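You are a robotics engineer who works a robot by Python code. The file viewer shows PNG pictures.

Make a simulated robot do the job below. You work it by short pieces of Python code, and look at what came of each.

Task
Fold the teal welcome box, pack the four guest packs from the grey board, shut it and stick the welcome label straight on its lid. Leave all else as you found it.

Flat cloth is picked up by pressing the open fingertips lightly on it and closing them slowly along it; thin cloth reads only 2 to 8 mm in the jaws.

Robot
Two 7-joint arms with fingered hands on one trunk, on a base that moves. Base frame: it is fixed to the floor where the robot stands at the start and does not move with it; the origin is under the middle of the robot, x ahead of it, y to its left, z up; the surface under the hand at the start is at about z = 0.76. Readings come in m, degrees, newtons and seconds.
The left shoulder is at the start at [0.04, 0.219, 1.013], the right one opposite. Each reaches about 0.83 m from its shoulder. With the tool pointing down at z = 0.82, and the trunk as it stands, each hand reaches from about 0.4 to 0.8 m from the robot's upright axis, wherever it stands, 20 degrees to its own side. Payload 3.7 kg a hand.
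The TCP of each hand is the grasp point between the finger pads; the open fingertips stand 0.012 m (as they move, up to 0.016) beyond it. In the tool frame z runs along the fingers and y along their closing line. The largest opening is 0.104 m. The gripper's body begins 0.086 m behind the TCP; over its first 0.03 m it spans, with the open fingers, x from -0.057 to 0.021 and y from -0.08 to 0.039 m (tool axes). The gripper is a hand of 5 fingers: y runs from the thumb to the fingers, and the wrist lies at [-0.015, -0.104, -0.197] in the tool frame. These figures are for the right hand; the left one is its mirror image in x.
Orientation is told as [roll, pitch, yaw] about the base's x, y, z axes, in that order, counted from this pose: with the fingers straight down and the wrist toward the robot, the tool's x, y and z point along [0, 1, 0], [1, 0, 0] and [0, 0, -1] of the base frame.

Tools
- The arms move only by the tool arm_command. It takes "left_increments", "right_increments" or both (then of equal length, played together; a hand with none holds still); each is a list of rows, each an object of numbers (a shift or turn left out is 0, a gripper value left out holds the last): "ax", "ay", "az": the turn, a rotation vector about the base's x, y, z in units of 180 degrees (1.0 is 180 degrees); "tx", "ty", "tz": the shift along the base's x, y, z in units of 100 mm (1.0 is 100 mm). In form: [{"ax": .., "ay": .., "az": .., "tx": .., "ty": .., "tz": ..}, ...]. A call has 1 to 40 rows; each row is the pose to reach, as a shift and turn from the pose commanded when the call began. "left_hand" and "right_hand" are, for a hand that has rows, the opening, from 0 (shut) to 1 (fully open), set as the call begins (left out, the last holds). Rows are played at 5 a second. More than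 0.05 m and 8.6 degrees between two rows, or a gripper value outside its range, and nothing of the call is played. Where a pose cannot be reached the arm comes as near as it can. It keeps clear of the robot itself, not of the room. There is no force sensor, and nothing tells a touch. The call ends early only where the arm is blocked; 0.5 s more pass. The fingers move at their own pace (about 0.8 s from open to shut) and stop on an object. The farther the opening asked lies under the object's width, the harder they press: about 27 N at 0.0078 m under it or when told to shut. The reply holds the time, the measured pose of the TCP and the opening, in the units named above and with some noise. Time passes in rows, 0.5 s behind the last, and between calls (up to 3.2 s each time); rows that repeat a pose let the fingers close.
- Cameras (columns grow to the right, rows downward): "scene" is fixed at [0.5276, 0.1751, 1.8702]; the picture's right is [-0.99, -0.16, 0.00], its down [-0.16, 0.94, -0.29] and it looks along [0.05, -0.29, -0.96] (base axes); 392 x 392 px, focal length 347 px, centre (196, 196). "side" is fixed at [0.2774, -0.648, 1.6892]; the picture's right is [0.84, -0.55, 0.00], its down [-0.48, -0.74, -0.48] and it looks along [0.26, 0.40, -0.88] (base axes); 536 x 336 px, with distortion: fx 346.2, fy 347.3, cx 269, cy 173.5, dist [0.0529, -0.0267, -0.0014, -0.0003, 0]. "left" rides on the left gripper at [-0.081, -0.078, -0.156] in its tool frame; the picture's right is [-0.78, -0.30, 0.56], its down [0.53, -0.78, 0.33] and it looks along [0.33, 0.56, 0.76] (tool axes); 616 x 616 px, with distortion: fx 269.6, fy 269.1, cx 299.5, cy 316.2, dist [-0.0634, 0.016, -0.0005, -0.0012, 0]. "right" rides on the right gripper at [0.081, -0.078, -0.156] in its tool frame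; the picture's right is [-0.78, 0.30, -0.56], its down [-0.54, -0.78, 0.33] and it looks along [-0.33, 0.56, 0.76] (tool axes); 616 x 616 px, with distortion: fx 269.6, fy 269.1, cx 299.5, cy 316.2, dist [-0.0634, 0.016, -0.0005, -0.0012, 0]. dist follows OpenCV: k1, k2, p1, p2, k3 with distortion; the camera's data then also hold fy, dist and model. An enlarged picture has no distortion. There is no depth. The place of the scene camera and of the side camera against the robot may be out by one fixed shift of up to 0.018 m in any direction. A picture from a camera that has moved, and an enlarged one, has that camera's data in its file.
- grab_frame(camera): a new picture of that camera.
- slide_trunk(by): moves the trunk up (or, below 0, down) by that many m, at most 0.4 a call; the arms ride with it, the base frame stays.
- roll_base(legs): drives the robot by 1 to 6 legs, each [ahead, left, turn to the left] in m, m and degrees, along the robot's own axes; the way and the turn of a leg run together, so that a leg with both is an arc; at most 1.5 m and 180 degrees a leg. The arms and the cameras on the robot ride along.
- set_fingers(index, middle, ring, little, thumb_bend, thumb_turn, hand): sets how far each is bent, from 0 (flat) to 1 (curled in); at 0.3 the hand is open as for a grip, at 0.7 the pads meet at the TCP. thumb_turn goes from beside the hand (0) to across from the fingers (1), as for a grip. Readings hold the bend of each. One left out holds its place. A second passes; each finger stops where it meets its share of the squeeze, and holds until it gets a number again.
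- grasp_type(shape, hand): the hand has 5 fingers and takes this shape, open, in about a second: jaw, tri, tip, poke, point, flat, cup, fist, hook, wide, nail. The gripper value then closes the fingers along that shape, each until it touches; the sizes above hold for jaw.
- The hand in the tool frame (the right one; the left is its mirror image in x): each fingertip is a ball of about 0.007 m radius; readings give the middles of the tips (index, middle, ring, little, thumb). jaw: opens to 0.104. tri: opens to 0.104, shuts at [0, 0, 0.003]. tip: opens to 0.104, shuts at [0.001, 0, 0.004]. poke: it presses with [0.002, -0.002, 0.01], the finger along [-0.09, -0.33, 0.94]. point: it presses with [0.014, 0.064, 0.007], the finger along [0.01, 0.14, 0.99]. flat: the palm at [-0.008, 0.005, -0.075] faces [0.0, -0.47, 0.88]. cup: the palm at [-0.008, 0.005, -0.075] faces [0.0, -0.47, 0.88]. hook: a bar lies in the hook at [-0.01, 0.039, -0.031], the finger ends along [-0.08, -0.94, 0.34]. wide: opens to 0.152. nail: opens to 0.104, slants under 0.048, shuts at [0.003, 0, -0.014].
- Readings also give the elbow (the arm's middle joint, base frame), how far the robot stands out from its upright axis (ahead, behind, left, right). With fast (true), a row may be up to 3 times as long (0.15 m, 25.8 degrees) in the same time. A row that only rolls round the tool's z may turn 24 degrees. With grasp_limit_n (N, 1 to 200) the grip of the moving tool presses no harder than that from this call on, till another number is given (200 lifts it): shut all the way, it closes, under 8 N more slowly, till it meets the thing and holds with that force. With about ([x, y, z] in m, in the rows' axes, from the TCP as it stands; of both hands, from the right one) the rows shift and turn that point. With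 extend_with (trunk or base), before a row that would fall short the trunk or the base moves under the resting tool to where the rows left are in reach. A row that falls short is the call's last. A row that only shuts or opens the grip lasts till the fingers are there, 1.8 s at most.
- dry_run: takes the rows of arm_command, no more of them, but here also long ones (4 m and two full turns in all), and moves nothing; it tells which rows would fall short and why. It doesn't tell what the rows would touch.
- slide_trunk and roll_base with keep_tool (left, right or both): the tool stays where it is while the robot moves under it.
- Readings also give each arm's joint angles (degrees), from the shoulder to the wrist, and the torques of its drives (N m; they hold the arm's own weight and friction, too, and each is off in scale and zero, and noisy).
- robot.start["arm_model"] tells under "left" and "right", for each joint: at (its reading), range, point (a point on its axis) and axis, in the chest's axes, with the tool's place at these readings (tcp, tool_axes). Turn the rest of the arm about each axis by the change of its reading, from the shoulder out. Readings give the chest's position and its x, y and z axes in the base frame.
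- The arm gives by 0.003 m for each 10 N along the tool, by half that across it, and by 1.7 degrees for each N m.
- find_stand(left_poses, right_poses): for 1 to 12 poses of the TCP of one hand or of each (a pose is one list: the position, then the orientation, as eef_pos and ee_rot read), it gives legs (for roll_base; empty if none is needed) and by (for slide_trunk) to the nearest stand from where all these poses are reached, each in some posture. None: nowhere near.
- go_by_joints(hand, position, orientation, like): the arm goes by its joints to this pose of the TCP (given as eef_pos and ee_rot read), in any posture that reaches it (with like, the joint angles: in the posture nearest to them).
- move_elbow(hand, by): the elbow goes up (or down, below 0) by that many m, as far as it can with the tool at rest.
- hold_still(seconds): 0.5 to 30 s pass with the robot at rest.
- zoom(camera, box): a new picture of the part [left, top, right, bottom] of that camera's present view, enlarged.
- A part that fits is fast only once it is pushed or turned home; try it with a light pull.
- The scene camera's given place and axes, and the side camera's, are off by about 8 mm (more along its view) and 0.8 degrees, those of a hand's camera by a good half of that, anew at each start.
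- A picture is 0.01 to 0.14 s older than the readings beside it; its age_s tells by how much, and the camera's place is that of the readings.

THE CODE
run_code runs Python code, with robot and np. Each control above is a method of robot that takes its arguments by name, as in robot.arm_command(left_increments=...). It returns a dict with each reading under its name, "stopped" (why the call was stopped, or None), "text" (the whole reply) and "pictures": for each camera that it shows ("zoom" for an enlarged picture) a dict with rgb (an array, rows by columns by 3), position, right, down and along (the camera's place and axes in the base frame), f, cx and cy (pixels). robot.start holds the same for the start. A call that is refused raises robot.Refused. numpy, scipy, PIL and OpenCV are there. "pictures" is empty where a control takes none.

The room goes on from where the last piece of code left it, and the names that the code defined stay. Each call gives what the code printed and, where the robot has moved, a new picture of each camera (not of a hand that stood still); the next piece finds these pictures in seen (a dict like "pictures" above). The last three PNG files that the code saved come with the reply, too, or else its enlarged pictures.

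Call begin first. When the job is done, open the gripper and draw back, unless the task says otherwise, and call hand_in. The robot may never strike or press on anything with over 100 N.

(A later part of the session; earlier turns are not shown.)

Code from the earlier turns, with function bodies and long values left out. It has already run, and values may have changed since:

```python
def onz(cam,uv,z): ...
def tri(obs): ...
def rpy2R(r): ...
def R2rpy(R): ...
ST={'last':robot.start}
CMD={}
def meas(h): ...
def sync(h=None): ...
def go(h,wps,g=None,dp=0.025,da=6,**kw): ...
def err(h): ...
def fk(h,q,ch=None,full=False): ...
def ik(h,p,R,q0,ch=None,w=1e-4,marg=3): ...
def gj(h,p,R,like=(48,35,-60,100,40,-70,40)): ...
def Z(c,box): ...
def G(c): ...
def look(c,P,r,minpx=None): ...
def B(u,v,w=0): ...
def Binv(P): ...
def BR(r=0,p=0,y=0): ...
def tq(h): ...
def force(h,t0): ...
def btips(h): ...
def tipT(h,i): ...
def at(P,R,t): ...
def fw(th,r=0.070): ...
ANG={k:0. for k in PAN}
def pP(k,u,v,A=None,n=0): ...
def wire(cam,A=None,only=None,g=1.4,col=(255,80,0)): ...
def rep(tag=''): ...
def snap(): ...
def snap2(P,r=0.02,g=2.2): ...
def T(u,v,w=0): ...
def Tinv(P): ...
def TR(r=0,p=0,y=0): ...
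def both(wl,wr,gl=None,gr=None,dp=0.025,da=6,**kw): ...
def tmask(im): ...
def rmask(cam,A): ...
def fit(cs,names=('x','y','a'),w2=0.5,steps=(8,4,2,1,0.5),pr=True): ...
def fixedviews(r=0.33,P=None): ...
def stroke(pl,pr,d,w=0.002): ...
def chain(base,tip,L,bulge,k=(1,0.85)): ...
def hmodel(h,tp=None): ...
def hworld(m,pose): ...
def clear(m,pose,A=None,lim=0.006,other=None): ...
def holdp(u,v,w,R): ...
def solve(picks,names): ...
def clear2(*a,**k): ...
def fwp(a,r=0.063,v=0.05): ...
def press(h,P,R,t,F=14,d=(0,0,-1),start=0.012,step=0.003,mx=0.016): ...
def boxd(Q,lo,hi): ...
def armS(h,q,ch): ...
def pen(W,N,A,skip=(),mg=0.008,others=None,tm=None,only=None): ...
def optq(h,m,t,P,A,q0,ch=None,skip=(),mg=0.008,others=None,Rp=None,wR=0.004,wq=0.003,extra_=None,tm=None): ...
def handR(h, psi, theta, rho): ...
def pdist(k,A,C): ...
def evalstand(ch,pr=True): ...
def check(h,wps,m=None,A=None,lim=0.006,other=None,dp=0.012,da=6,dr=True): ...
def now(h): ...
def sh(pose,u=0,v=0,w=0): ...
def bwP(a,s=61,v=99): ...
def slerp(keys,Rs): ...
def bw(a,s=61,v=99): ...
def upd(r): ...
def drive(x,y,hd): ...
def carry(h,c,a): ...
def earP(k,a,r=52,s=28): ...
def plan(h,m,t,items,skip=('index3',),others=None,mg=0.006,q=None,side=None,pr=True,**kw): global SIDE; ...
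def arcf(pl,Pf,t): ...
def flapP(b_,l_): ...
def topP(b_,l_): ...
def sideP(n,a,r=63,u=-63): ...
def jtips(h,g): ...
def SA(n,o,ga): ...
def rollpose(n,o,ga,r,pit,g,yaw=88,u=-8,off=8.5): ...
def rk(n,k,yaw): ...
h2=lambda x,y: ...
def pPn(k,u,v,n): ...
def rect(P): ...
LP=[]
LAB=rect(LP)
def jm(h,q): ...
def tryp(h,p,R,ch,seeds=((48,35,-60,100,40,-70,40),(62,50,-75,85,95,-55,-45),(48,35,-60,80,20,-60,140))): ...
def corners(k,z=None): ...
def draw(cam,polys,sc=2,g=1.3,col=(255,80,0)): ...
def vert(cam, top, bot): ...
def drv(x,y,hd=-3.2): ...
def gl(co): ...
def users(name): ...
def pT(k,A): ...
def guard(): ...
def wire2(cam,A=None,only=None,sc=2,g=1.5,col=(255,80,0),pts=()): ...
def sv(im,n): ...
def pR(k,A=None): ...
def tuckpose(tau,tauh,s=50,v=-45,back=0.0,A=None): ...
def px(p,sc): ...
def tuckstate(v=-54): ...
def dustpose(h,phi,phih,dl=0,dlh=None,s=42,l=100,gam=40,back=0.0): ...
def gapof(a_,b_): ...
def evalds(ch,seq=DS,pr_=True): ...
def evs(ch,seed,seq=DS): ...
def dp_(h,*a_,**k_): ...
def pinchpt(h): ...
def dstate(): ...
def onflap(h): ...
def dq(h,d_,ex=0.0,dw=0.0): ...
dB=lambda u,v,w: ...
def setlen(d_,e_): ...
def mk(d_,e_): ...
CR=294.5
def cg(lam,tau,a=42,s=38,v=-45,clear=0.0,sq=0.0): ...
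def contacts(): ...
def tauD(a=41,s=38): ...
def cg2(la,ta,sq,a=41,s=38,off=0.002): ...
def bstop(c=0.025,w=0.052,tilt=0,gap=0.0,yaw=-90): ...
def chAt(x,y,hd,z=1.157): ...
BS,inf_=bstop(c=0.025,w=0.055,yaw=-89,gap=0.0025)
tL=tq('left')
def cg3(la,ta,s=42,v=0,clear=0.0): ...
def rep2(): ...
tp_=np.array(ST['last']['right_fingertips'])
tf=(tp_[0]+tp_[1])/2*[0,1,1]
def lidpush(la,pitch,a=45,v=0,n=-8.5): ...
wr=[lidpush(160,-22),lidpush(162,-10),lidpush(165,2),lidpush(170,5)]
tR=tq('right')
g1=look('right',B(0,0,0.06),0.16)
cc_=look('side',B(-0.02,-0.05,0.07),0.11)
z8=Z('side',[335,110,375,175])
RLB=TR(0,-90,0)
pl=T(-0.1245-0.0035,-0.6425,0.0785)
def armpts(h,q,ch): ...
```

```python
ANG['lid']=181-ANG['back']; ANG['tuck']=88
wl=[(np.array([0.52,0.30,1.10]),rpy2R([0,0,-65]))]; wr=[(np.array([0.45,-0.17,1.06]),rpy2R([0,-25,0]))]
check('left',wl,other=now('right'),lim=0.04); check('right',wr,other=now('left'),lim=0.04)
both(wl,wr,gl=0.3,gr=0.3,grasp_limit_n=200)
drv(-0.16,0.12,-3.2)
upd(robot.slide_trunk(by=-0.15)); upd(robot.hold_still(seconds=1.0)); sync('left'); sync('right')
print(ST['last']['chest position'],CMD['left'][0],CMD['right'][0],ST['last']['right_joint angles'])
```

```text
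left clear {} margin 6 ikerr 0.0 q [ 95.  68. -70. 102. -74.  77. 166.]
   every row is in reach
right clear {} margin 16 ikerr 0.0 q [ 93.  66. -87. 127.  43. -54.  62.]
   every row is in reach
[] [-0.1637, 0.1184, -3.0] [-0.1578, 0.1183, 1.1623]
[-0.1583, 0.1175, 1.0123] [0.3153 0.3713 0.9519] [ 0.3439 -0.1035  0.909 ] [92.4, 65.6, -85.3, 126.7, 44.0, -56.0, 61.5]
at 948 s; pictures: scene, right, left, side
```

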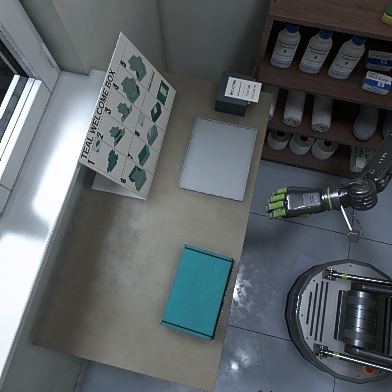

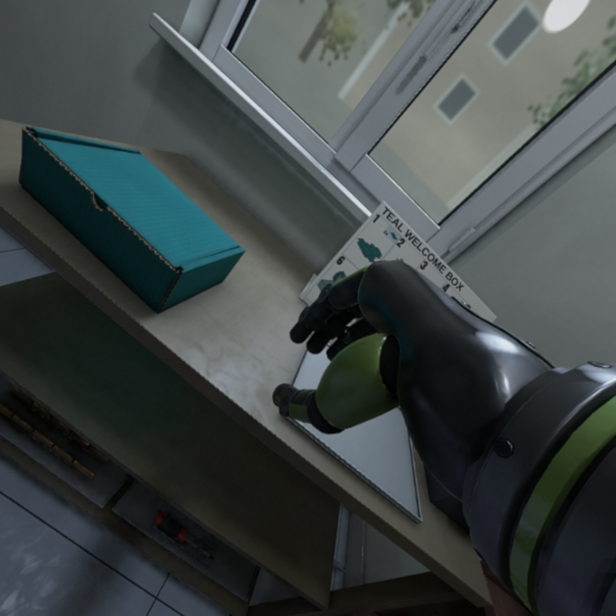

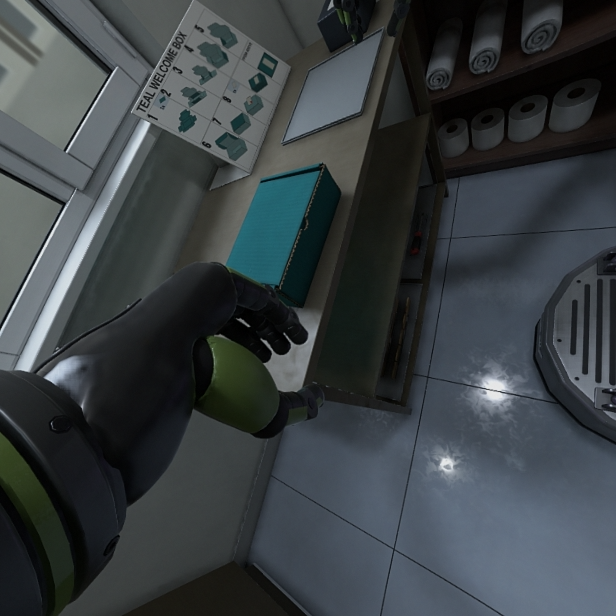

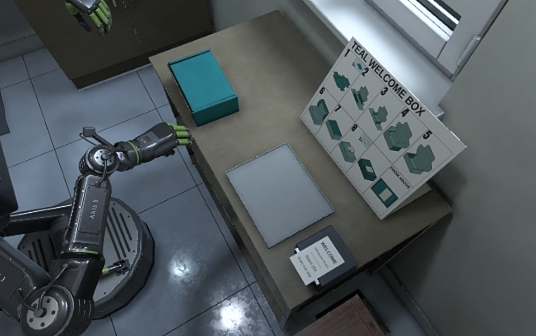

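```python
pg=np.array([0.36,-0.28,0.90])
q1,e_=ik('right',pg,RLB,np.array([15,35,-15,85,45,35,-5.])); q0=np.array(ST['last']['right_joint angles']); print(np.round(q1),e_)
m_=hmodel('right')
for t_ in np.linspace(0,1,9):
    o_=fk('right',q0+(q1-q0)*t_,None,True); W_,N_=hworld(m_,(o_[0],o_[1]))
    print(np.round(o_[0],2),'elbow',np.round(o_[2][3],2),'hand xmax %.2f zmin %.2f'%((W_[:,0]+W_[:,3]).max(),(W_[:,2]-W_[:,3]).min()))
```

```text
[ -2.  36.   2. 104.  49.  27. -15.] 1.8449513040428656e-07
[ 0.34 -0.1   0.91] elbow [ 0.   -0.39  1.02] hand xmax 0.38 zmin 0.89
[ 0.35 -0.05  0.92] elbow [ 0.02 -0.38  0.99] hand xmax 0.39 zmin 0.90
[ 0.36 -0.01  0.93] elbow [ 0.03 -0.37  0.96] hand xmax 0.40 zmin 0.90
[0.37 0.   0.95] elbow [ 0.03 -0.36  0.92] hand xmax 0.41 zmin 0.92
[ 0.38 -0.    0.96] elbow [ 0.02 -0.35  0.88] hand xmax 0.42 zmin 0.92
[ 0.39 -0.04  0.97] elbow [-0.01 -0.33  0.84] hand xmax 0.42 zmin 0.89
[ 0.4  -0.1   0.96] elbow [-0.04 -0.32  0.8 ] hand xmax 0.42 zmin 0.85
[ 0.39 -0.18  0.94] elbow [-0.08 -0.31  0.78] hand xmax 0.41 zmin 0.80
[ 0.36 -0.28  0.9 ] elbow [-0.13 -0.29  0.76] hand xmax 0.37 zmin 0.75
at 948 s; pictures: none, as the robot has not moved
```

```python
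gj('right',pg,RLB,like=tuple(q1)); upd(robot.hold_still(seconds=0.5)); sync('right'); sync('left')
print(ST['last']['right_joint angles'],ST['last']['right_elbow'],ST['last']['stands out'],ST['last']['right_eef_pos'],ST['last']['right_ee_rot'],CMD['right'][1].round(3))
drv(-0.16,-0.04,-3.2)
print(ST['last']['right_joint angles'],ST['last']['right_elbow'],ST['last']['stands out'],ST['last']['right_eef_pos'])
g1=look('right',LAB['c'],0.12); sv(draw(g1,[LP],sc=1.8,g=1.5),'a')
```

```text
code184:1: UserWarning: Gimbal lock detected. Setting third angle to zero since it is not possible to uniquely determine all angles.
  gj('right',pg,RLB,like=tuple(q1)); upd(robot.hold_still(seconds=0.5)); sync('right'); sync('left')
Traceback (most recent call last):
  File "code184", line 1, in <module>
    gj('right',pg,RLB,like=tuple(q1)); upd(robot.hold_still(seconds=0.5)); sync('right'); sync('left')
    ~~^^^^^^^^^^^^^^^^^^^^^^^^^^^^^^^
  File "code12", line 5, in gj
    r=upd(robot.go_by_joints(hand=h,position=[float(x) for x in p],orientation=[float(x) for x in R2rpy(R)],like=[float(x) for x in q]))
          ~~~~~~~~~~~~~~~~~~^^^^^^^^^^^^^^^^^^^^^^^^^^^^^^^^^^^^^^^^^^^^^^^^^^^^^^^^^^^^^^^^^^^^^^^^^^^^^^^^^^^^^^^^^^^^^^^^^^^^^^^^^^^
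Refused: it found no way there; nothing moved
at 948 s; pictures: scene, side
```

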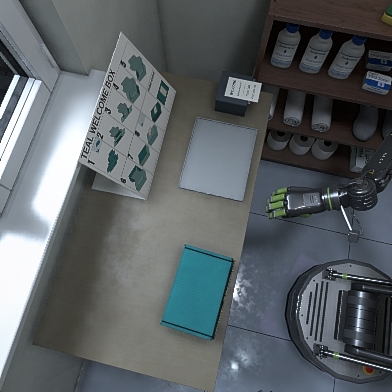

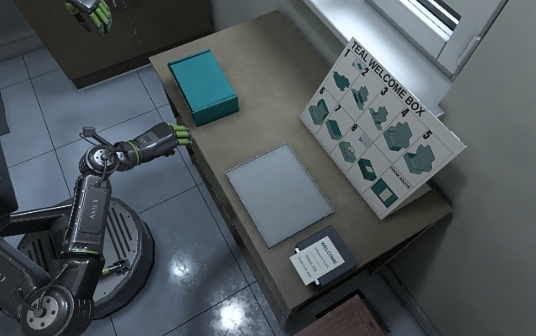

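```python
guard()
upd(robot.move_elbow(hand='right',by=-0.12)); upd(robot.hold_still(seconds=0.5)); sync('right')
print(ST['last']['right_joint angles'],ST['last']['right_elbow'])
wr=[(np.array([0.37,-0.22,0.92]),TR(0,-50,0))]
check('right',wr,lim=0.03); go('right',wr)
upd(robot.move_elbow(hand='right',by=-0.12)); upd(robot.hold_still(seconds=0.5)); sync('right')
print(ST['last']['right_joint angles'],ST['last']['right_elbow'],ST['last']['right_eef_pos'])
wr=[(np.array([0.37,-0.28,0.90]),TR(0,-86,0))]
check('right',wr,lim=0.03)
```

```text
[50.7, 52.7, -34.7, 126.7, 41.7, -73.6, 40.7] [0.0229, -0.3592, 0.8993]
right clear {} margin 15 ikerr 0.0 q [ 19.  62. -16. 126.   5. -47.  60.]
   every row is in reach
[15.7, 32.1, 5.5, 126.7, 18.5, -54.6, 18.4] [-0.0481, -0.278, 0.7621] [0.3705, -0.2204, 0.9226]
right clear {} margin 19 ikerr 0.0 q [  1.  25.  11. 105.  15.  14.  13.]
   every row is in reach
at 954 s; pictures: scene, right, side
```

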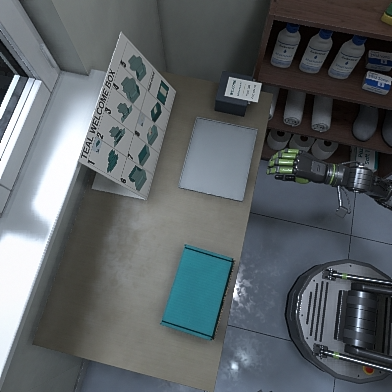

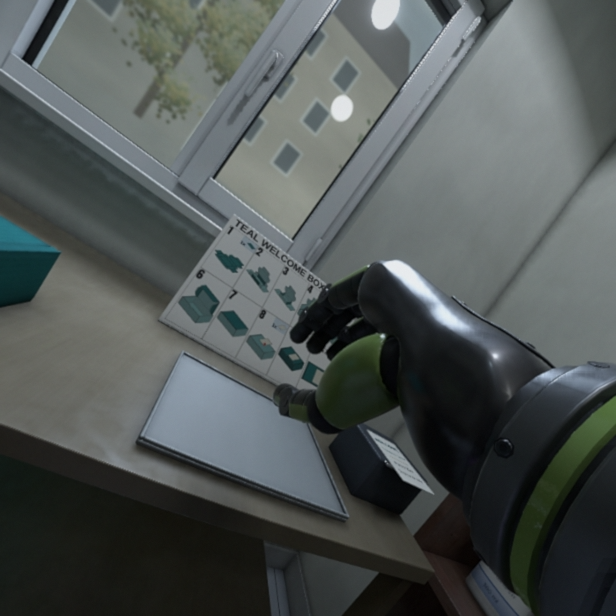

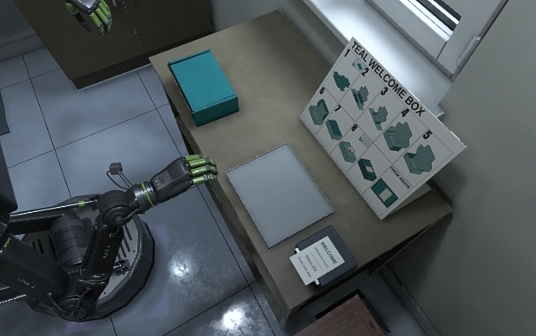

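```python
go('right',wr,da=4)
print(ST['last']['right_joint angles'],ST['last']['right_elbow'],ST['last']['stands out'],ST['last']['right_ee_rot'],err('right'))
drv(-0.16,-0.02,-3.2)
print(ST['last']['right_elbow'],ST['last']['stands out'],ST['last']['right_eef_pos'])
drv(-0.16,-0.11,-3.2)
print(ST['last']['right_joint angles'],ST['last']['right_elbow'],ST['last']['stands out'],ST['last']['right_eef_pos'],Tinv(CMD['right'][0]))
g1=look('right',T(-0.11,-0.647,0.07),0.10); sv(draw(g1,[LP],sc=1.8,g=1.5),'a')
```

```text
[1.1, 25.6, 10.9, 104.9, 14.9, 14.4, 13.0] [-0.1149, -0.2457, 0.7286] [0.567, 0.419, 0.576, 0.431] [-1.7, -86.1, -1.2] (array([ 1.1,  1.5, -0.9]), array([-0.1209, -0.0954,  0.304 ]))
[] [-0.1544, -0.0209, -3.0] [-0.156, -0.0211, 1.0116]
[-0.111, -0.3856, 0.7287] [0.566, 0.419, 0.576, 0.431] [0.3753, -0.4171, 0.8982]
[] [-0.1583, -0.1091, -3.0] [-0.1615, -0.1097, 1.0122]
[1.1, 25.6, 10.9, 105.0, 14.9, 14.2, 13.0] [-0.1184, -0.4689, 0.7259] [0.566, 0.419, 0.576, 0.431] [0.3697, -0.5043, 0.8993] [-0.2051 -0.6106  0.1393]
at 962 s; pictures: scene, right, left, side, a.png
```

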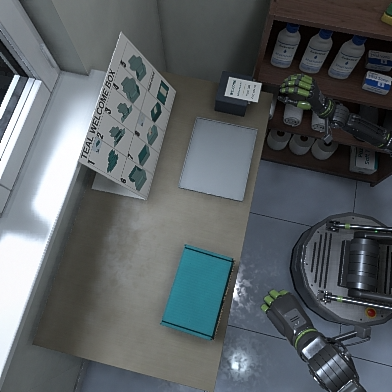

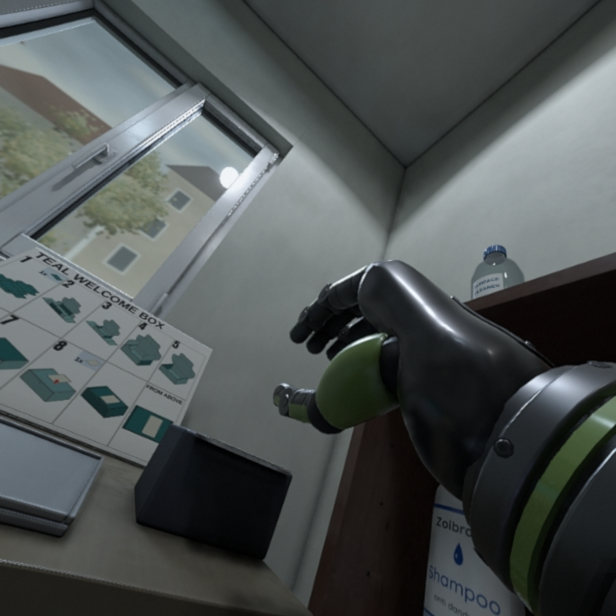

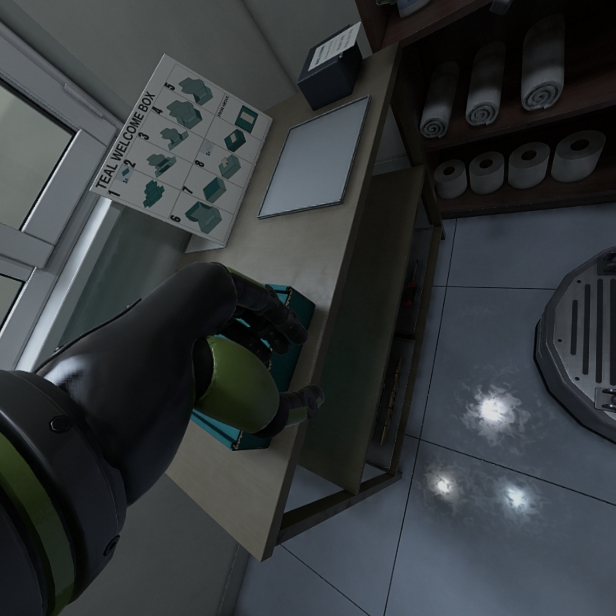

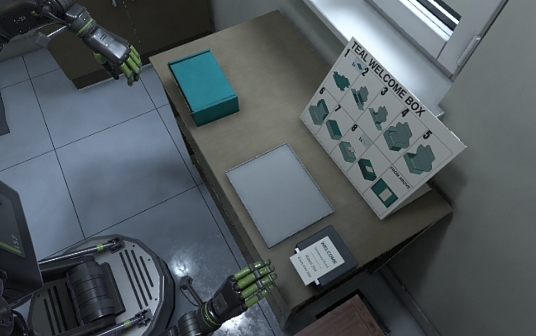

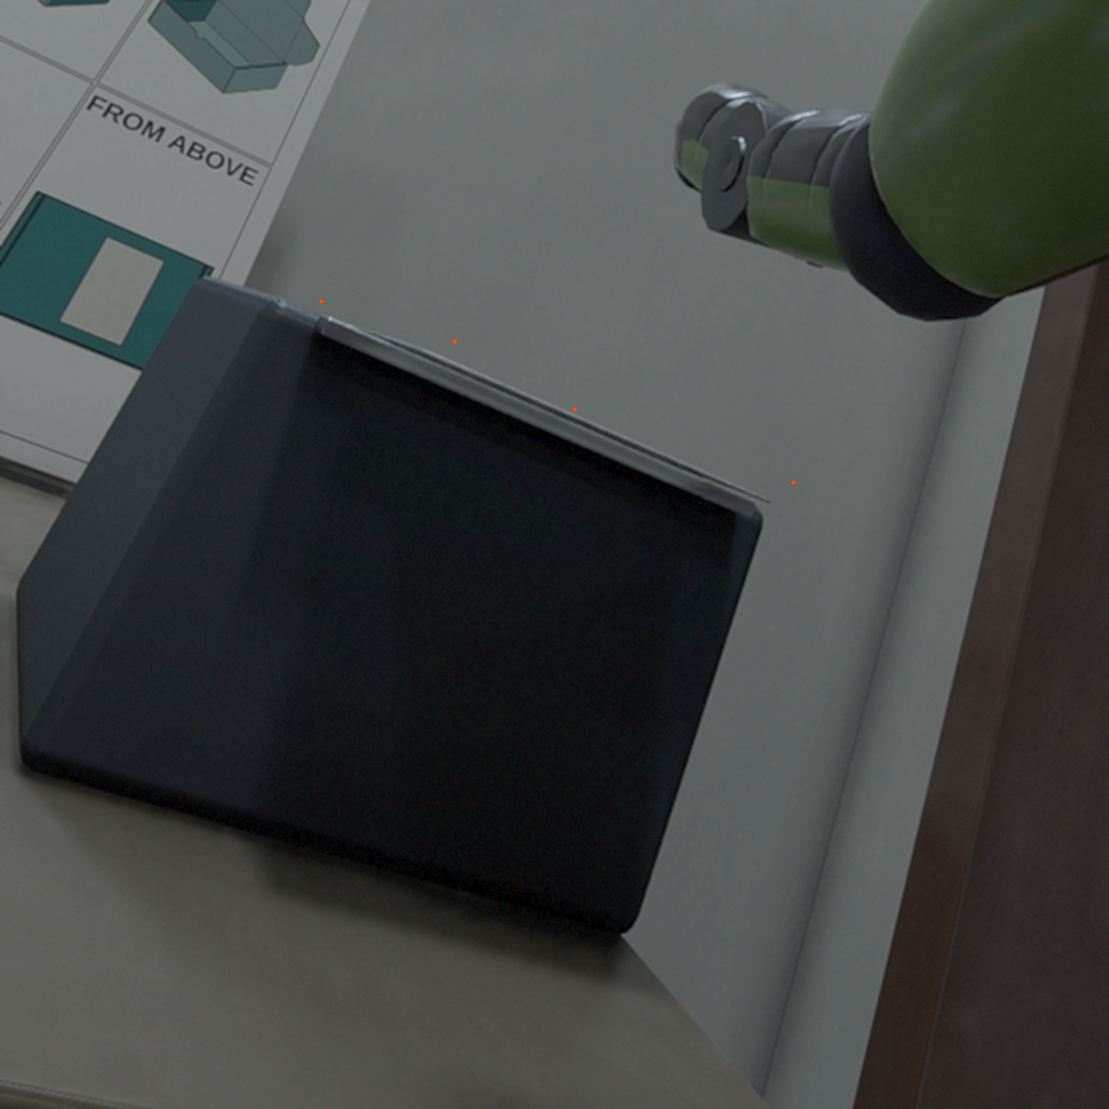

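```python
gA=g1
RL_=TR(0,-88,0)
wr=[(T(-0.19,-0.635,0.10),RL_),(T(-0.172,-0.639,0.0765),RL_)]
check('right',wr,hmodel('right',jtips('right',0.3)),lim=0.05)
go('right',wr,dp=0.015)
print(ST['last']['right_joint angles'],ST['last']['right_elbow'],ST['last']['stands out'],err('right'))
gB=look('right',T(-0.125,-0.647,0.075),0.065); sv(draw(gB,[LP],sc=1.8,g=1.6),'a')
f=look('side',T(-0.13,-0.647,0.078),0.09); pm,Rm=meas('right'); W_=[pm+Rm@np.array(t_) for t_ in ST['last']['right_fingertips']]
sv(draw(f,[LP,W_],sc=2,g=1.4),'b')
```

```text
right clear {'disp': ('thumb3', 25.7, '8/8'), 'shelf': ('arm', 46.0, '8/8'), 'table': ('thumb2', 28.5, '8/8')} margin 42 ikerr 0.0 q [ 7. 27.  6. 84. 13. 32. 15.]
   every row is in reach
[6.9, 27.1, 5.7, 84.1, 13.5, 31.9, 15.1] [-0.0853, -0.4787, 0.7358] [0.599, 0.419, 0.576, 0.46] (array([ 0.8834, -0.953 ,  0.4   ]), array([-0.199 , -0.1996,  0.3033]))
at 963 s; pictures: scene, right, side, a.png, b.png
```

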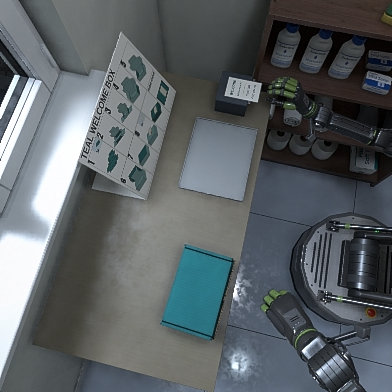

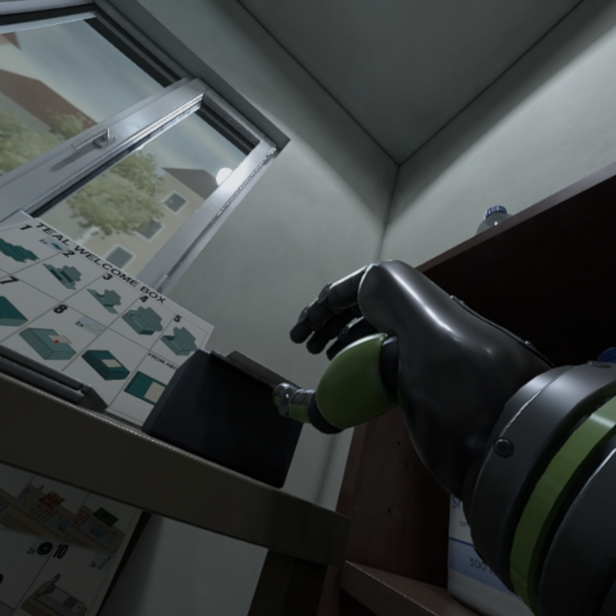

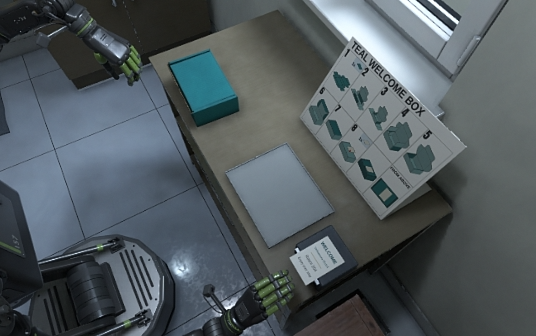

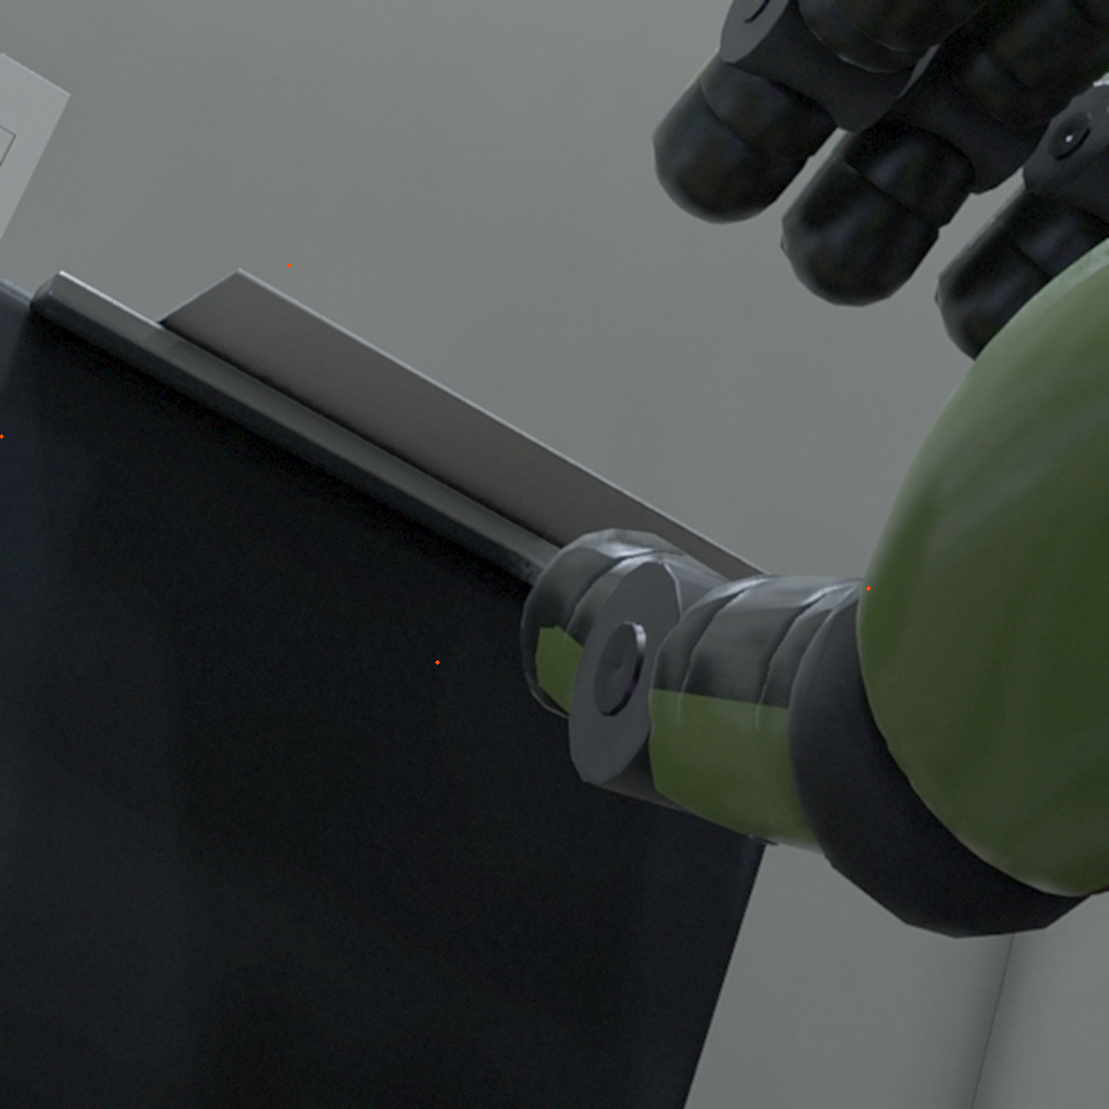

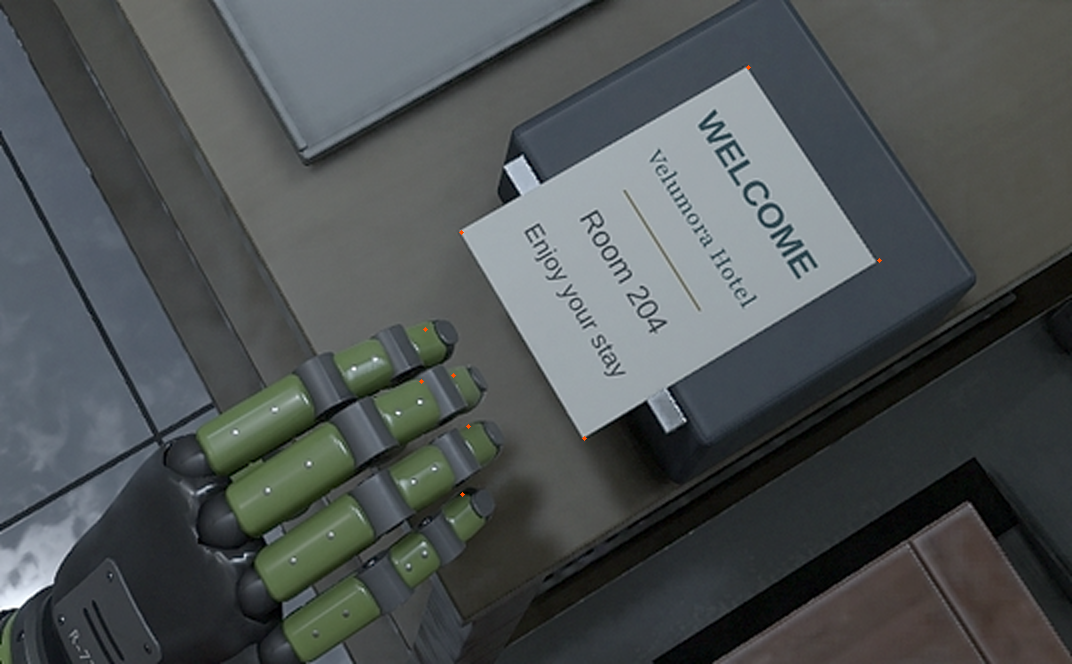

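```python
guard()
import inspect
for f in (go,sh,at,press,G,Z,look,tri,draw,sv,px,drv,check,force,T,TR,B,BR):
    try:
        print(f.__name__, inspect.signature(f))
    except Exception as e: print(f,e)
print(CMD['right'][0],Tinv(CMD['right'][0]),R2rpy(CMD['right'][1]))
print(LP)
print(type(gA), gA.keys() if hasattr(gA,'keys') else None)
cr=G('right'); cs=G('side'); cc=G('scene')
```

```text
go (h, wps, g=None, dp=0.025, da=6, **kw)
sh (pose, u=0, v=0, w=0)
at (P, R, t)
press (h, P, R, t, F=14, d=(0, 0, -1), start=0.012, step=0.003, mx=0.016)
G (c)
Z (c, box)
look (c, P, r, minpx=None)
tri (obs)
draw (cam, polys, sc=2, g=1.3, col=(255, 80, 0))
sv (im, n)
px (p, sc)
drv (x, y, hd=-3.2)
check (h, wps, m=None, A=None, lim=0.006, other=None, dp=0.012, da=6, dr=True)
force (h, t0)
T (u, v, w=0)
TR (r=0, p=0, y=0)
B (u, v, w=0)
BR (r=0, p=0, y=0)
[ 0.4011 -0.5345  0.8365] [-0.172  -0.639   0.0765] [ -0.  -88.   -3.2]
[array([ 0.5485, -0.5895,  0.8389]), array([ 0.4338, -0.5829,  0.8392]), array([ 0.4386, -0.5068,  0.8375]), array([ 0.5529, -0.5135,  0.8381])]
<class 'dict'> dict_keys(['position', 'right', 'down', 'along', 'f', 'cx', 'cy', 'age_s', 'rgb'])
at 963 s; pictures: none, as the robot has not moved
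```

```python
from PIL import Image
Pl=T(-0.1365,-0.647,0.076)
z1=look('right',Pl,0.07); z2=look('side',Pl,0.12); z3=look('scene',Pl,0.12)
sv(z1['rgb'] if isinstance(z1,dict) else z1,'a'); sv(z2['rgb'],'b'); sv(z3['rgb'],'c')
```

```text
at 963 s; pictures: a.png, b.png, c.png
```

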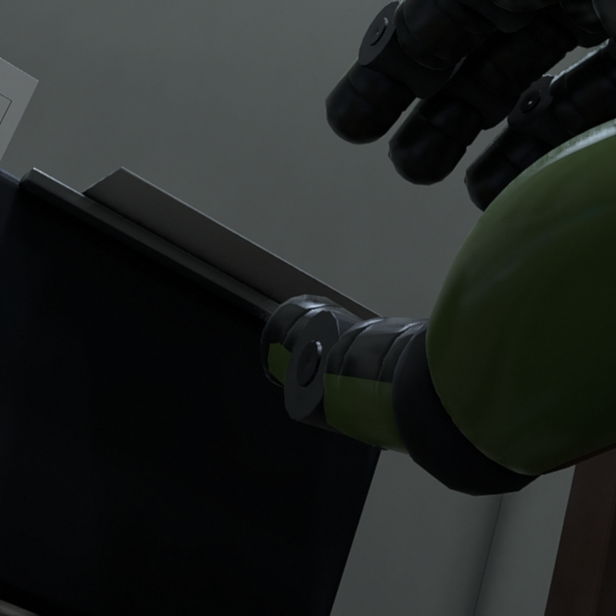

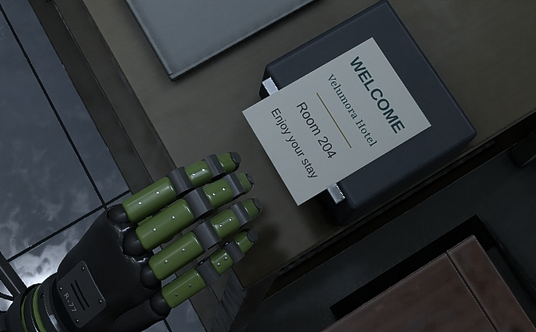

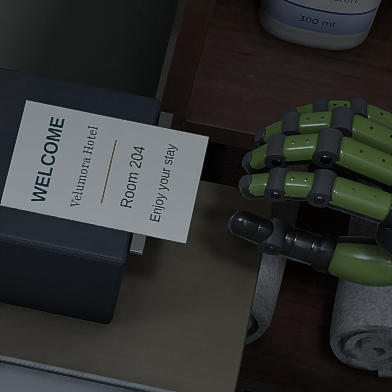

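```python
for w in (0.072,0.075,0.078):
    print(w, Tinv(onz(z1,(122,167),0.76+w)).round(4), Tinv(onz(z1,(84,193),0.76+w)).round(4))
print(Tinv(z1['position']))
p0=CMD['right']
wp=[(T(-0.172,-0.60,0.10),RL_)]
check('right',wp)
go('right',wp); upd(robot.hold_still(seconds=0.6))
z4=look('right',Pl,0.08)
sv(draw(z4,[LP],sc=1.5,g=1.6),'a')
```

```text
0.072 [-0.1425 -0.6036  0.072 ] [-0.1179 -0.6041  0.072 ]
0.075 [-0.1346 -0.6053  0.075 ] [-0.109  -0.6058  0.075 ]
0.078 [-0.1268 -0.6069  0.078 ] [-0.1001 -0.6075  0.078 ]
[-0.3337 -0.5633 -0.0007]
right clear {} margin 45 ikerr 0.0 q [ 6. 22.  6. 92. 13. 25. 11.]
   every row is in reach
at 965 s; pictures: scene, right, side, a.png
```

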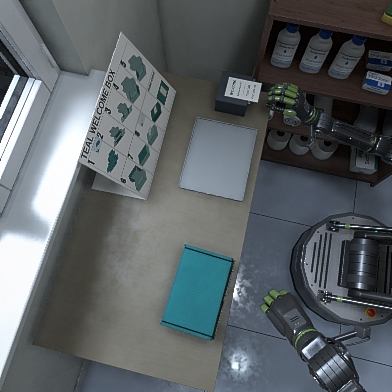

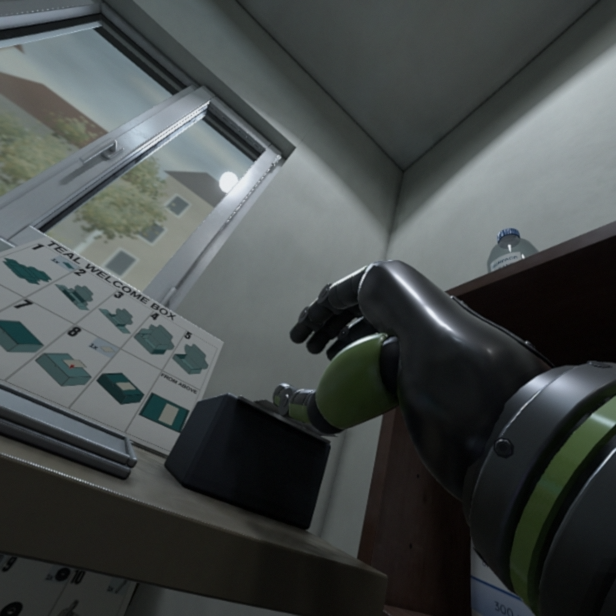

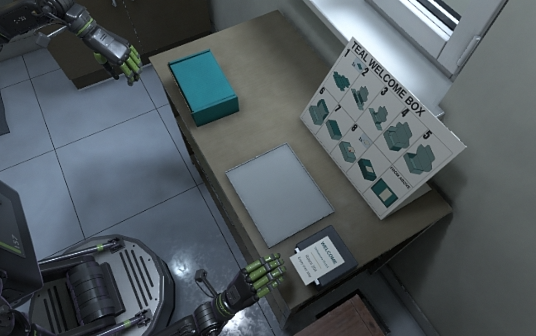

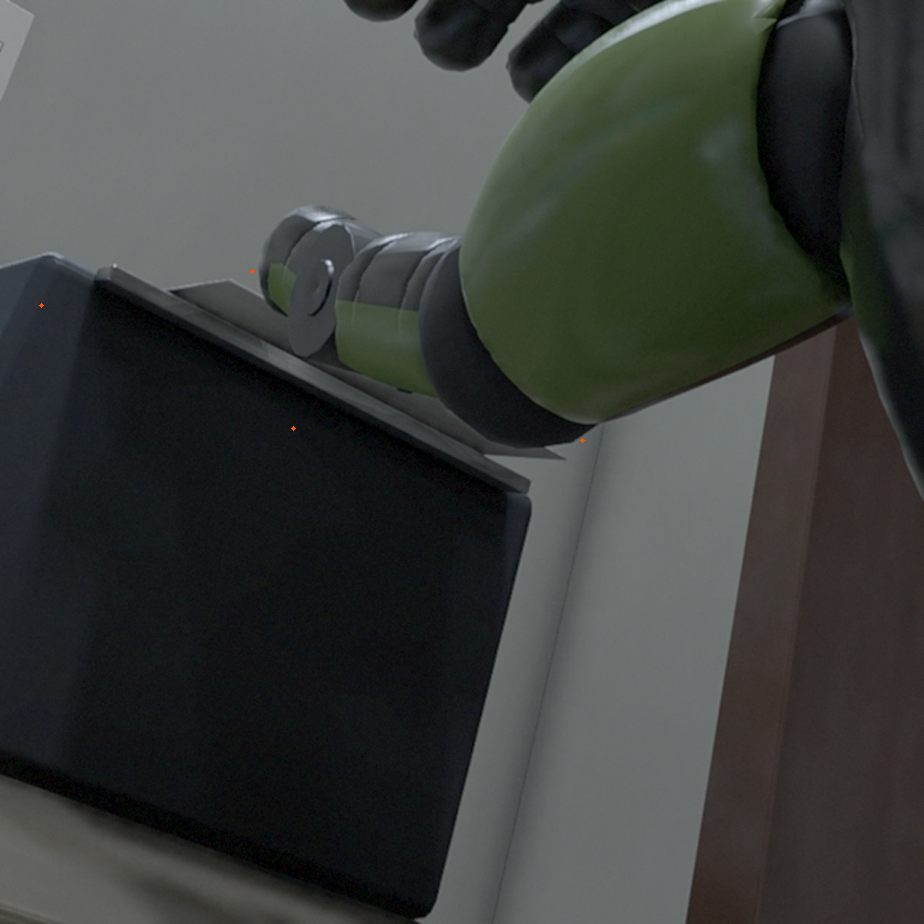

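```python
pl,e=tri([(z1,(122,167)),(z4,px((229,279),1.5))]); print('NL',Tinv(pl).round(4),e)
pr,e=tri([(gA,px((769,501),1.8)),(z4,px((566,459),1.5))]); print('NR',Tinv(pr).round(4),e)
pb,e=tri([(z1,(35,168)),(z4,px((114,264),1.5)),(gA,px((325,318),1.8))]); print('bar',Tinv(pb).round(4),e)
print(Tinv(gA['position']),Tinv(z4['position']))
for w in (0.073,0.075,0.077):
    a=onz(z4,px((229,279),1.5),0.76+w); b=onz(z4,px((566,459),1.5),0.76+w); print(w,Tinv(a).round(4),Tinv(b).round(4),np.linalg.norm(a-b).round(4))
for g in (0.3,0.15,0.0): print(g,jtips('right',g))
print(ST['last']['right_bend'] if 'right_bend' in ST['last'] else '', [k for k in ST['last'].keys()])
```

```text
NL [-0.1394 -0.6044  0.0734] [0.0002, 0.0002]
NR [-0.139  -0.6804  0.0742] [0.0005, 0.0005]
bar [-0.1136 -0.5927  0.0731] [0.0003, 0.0007, 0.001]
[-0.3708 -0.5332  0.0679] [-0.3345 -0.5248  0.0219]
0.073 [-0.1418 -0.6036  0.073 ] [-0.1429 -0.6778  0.073 ] 0.0742
0.075 [-0.1342 -0.6066  0.075 ] [-0.1354 -0.6838  0.075 ] 0.0771
0.077 [-0.1267 -0.6097  0.077 ] [-0.1279 -0.6898  0.077 ] 0.08
0.3 [[ 0.0056  0.0222  0.0036]
 [-0.0108  0.0225  0.0036]
 [-0.0272  0.0232 -0.0002]
 [-0.0428  0.0257 -0.0122]
 [ 0.0001 -0.0235  0.0029]]
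0.15 [[ 0.0058  0.0146  0.0038]
 [-0.0109  0.0147  0.0038]
 [-0.0271  0.0156 -0.0001]
 [-0.0424  0.0178 -0.0121]
 [ 0.     -0.0157  0.003 ]]
0.0 [[ 0.006  0.007  0.004]
 [-0.011  0.007  0.004]
 [-0.027  0.008  0.   ]
 [-0.042  0.01  -0.012]
 [ 0.    -0.008  0.003]]
[0.58, 0.58, 0.58, 0.58, 0.58, 1.0] ['stopped', 'text', 'time', 'left_eef_pos', 'left_ee_rot', 'left_opening', 'left_shape', 'left_bend', 'left_fingertips', 'left_joint angles', 'left_joint torques', 'left_elbow', 'right_eef_pos', 'right_ee_rot', 'right_opening', 'right_shape', 'right_bend', 'right_fingertips', 'right_joint angles', 'right_joint torques', 'right_elbow', 'trunk travel left (down, up)', 'robot x, y, heading', 'stands out', 'chest position', 'chest axes', 'pictures']
at 965 s; pictures: none, as the robot has not moved
```

```python
go('right',[(T(-0.185,-0.61,0.115),RL_)])
upd(robot.grasp_type(shape='tri',hand='right')); sync('right')
def ttips(h):
    p,R=meas(h); return ((np.array(ST['last'][h+'_fingertips'])-p)@R).round(4)
print(ST['last']['right_fingertips']); print(ttips('right'))
go('right',[(None,None)]*3,g=0.25)
print(ttips('right'),ST['last']['right_bend'],ST['last']['right_opening'])
```

```text
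[[0.0092, 0.0578, 0.0031], [-0.0089, 0.0582, 0.0039], [-0.0253, -0.0073, -0.051], [-0.0357, -0.0091, -0.0557], [-0.0006, -0.0588, 0.0021]]
[[ 0.5483 -0.8835 -0.3768]
 [ 0.5478 -0.8833 -0.3949]
 [ 0.4818 -0.9389 -0.4064]
 [ 0.4796 -0.9439 -0.4165]
 [ 0.4314 -0.8851 -0.381 ]]
[[ 0.5103 -0.8823 -0.3771]
 [ 0.5096 -0.8834 -0.3942]
 [ 0.4818 -0.942  -0.4063]
 [ 0.4803 -0.9502 -0.418 ]
 [ 0.4684 -0.884  -0.3842]] [0.6, 0.6, 0.95, 0.96, 0.61, 1.0] 0.0251
at 969 s; pictures: scene, right, side
```

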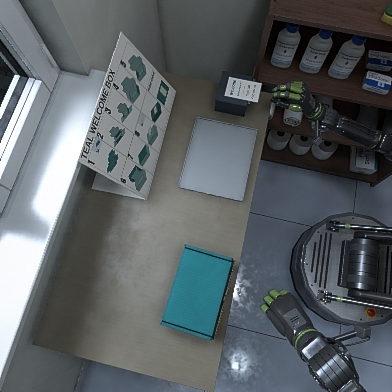

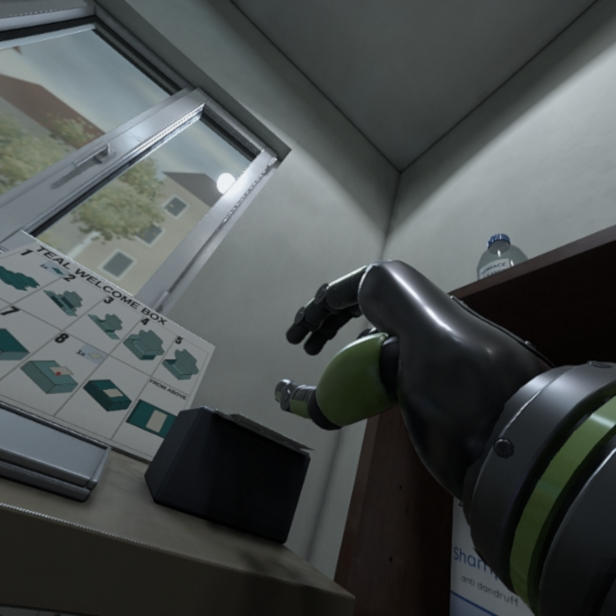

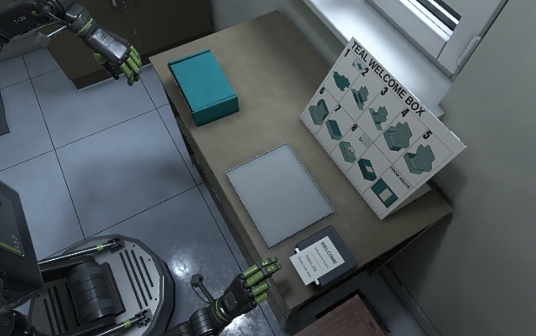

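```python
print(ST['last']['right_fingertips'])
mt=hmodel('right')
wp=[(T(-0.175,-0.642,0.075),RL_),(T(-0.1315,-0.642,0.075),RL_)]
check('right',wp,mt)
go('right',wp[:1],dp=0.015); go('right',[(T(-0.150,-0.642,0.075),RL_)],dp=0.008); upd(robot.hold_still(seconds=0.6))
print(Tinv(meas('right')[0]),R2rpy(meas('right')[1]))
z5=look('right',T(-0.139,-0.642,0.074),0.06)
LH=[T(-0.1394,-0.6044,0.0738),T(-0.139,-0.6804,0.0738)]
sv(draw(z5,[LH],sc=1.5,g=1.6),'a')
z6=look('scene',Pl,0.09); sv(draw(z6,[LP],sc=2,g=1.4),'b')
```

```text
[[0.0081, 0.0204, 0.0044], [-0.0091, 0.0206, 0.0039], [-0.0245, -0.0067, -0.0542], [-0.0365, -0.0077, -0.062], [-0.0011, -0.0211, 0.0031]]
right clear {'disp': ('thumb3', -15.1, '9/9')} margin 48 ikerr 0.0 q [15. 27.  2. 74. 12. 34. 16.]
   every row is in reach
[-0.1482 -0.6415  0.0729] [  7.6 -87.9 -10.9]
at 972 s; pictures: scene, right, side, a.png, b.png
```

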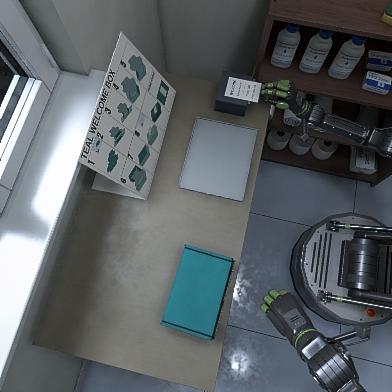

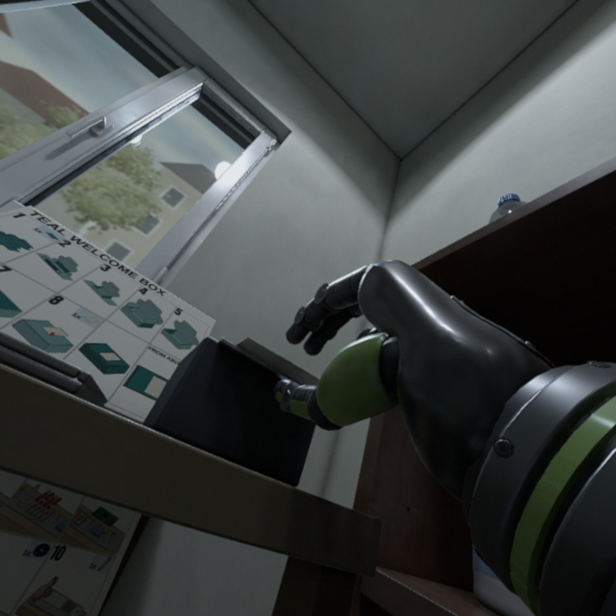

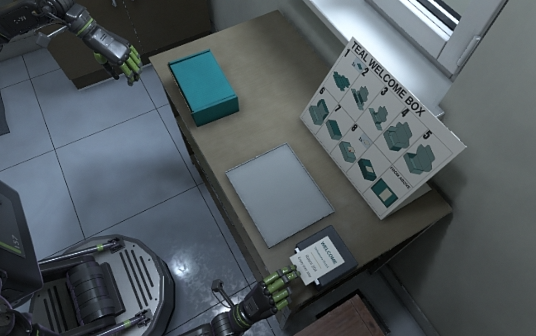

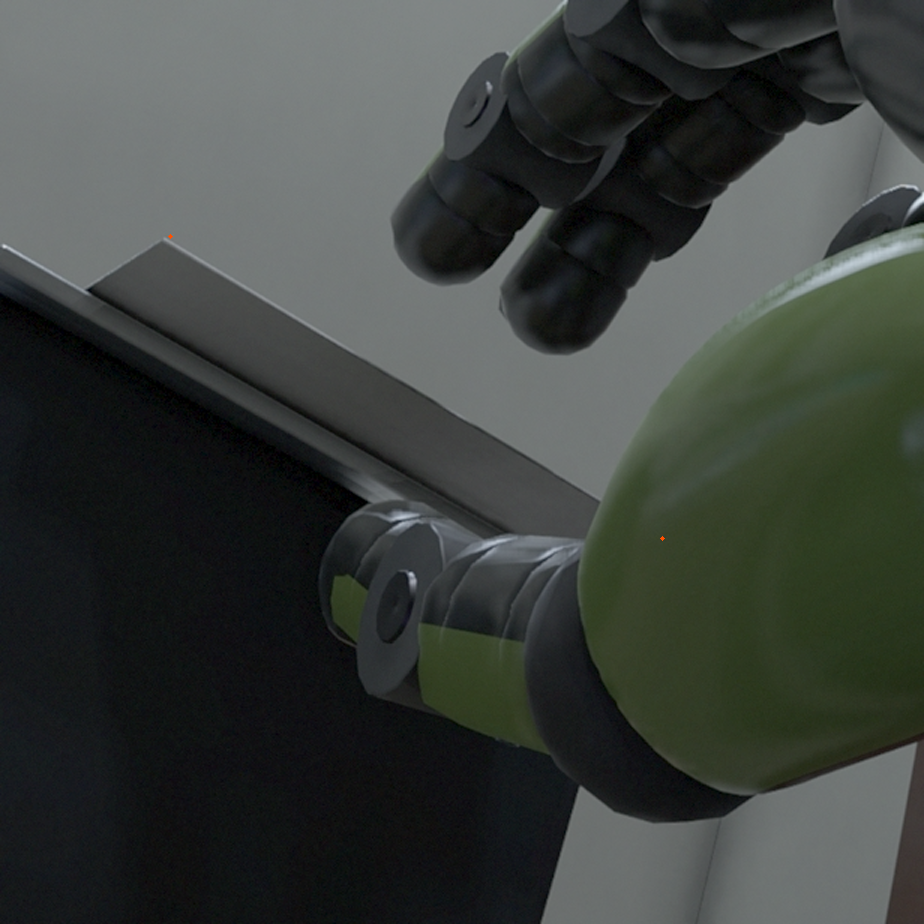

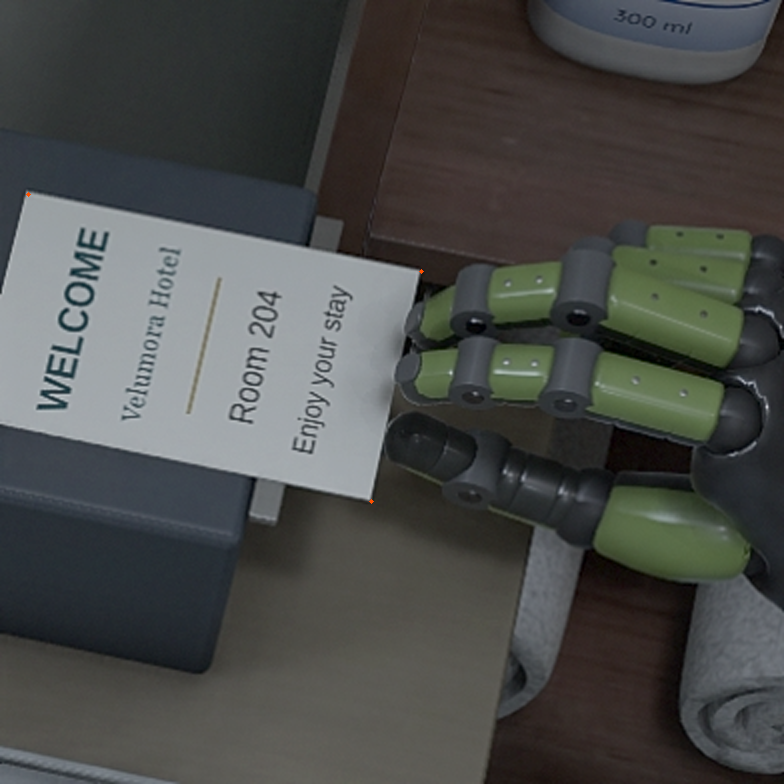

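```python
go('right',[(T(-0.133,-0.642,0.0765),RL_)],dp=0.006); upd(robot.hold_still(seconds=0.6))
print(Tinv(meas('right')[0]))
go('right',[(None,None)]*3,g=0.10)
print(Tinv(meas('right')[0]),ST['last']['right_fingertips'],ST['last']['right_opening'])
z5=look('right',T(-0.135,-0.642,0.074),0.06)
sv(draw(z5,[LH],sc=1.5,g=1.6),'a')
z6=look('scene',Pl,0.09); sv(draw(z6,[LP],sc=2,g=1.4),'b')
z7=look('side',Pl,0.07); sv(draw(z7,[LP],sc=1.8,g=1.4),'c')
```

```text
[-0.1331 -0.6419  0.0745]
[-0.1331 -0.6418  0.0745] [[0.0093, 0.0116, 0.004], [-0.0085, 0.0128, 0.0039], [-0.0245, -0.0067, -0.0542], [-0.0361, -0.0082, -0.0612], [0.0006, -0.0127, 0.0019]] 0.0119
at 975 s; pictures: scene, right, side, a.png, b.png, c.png
```

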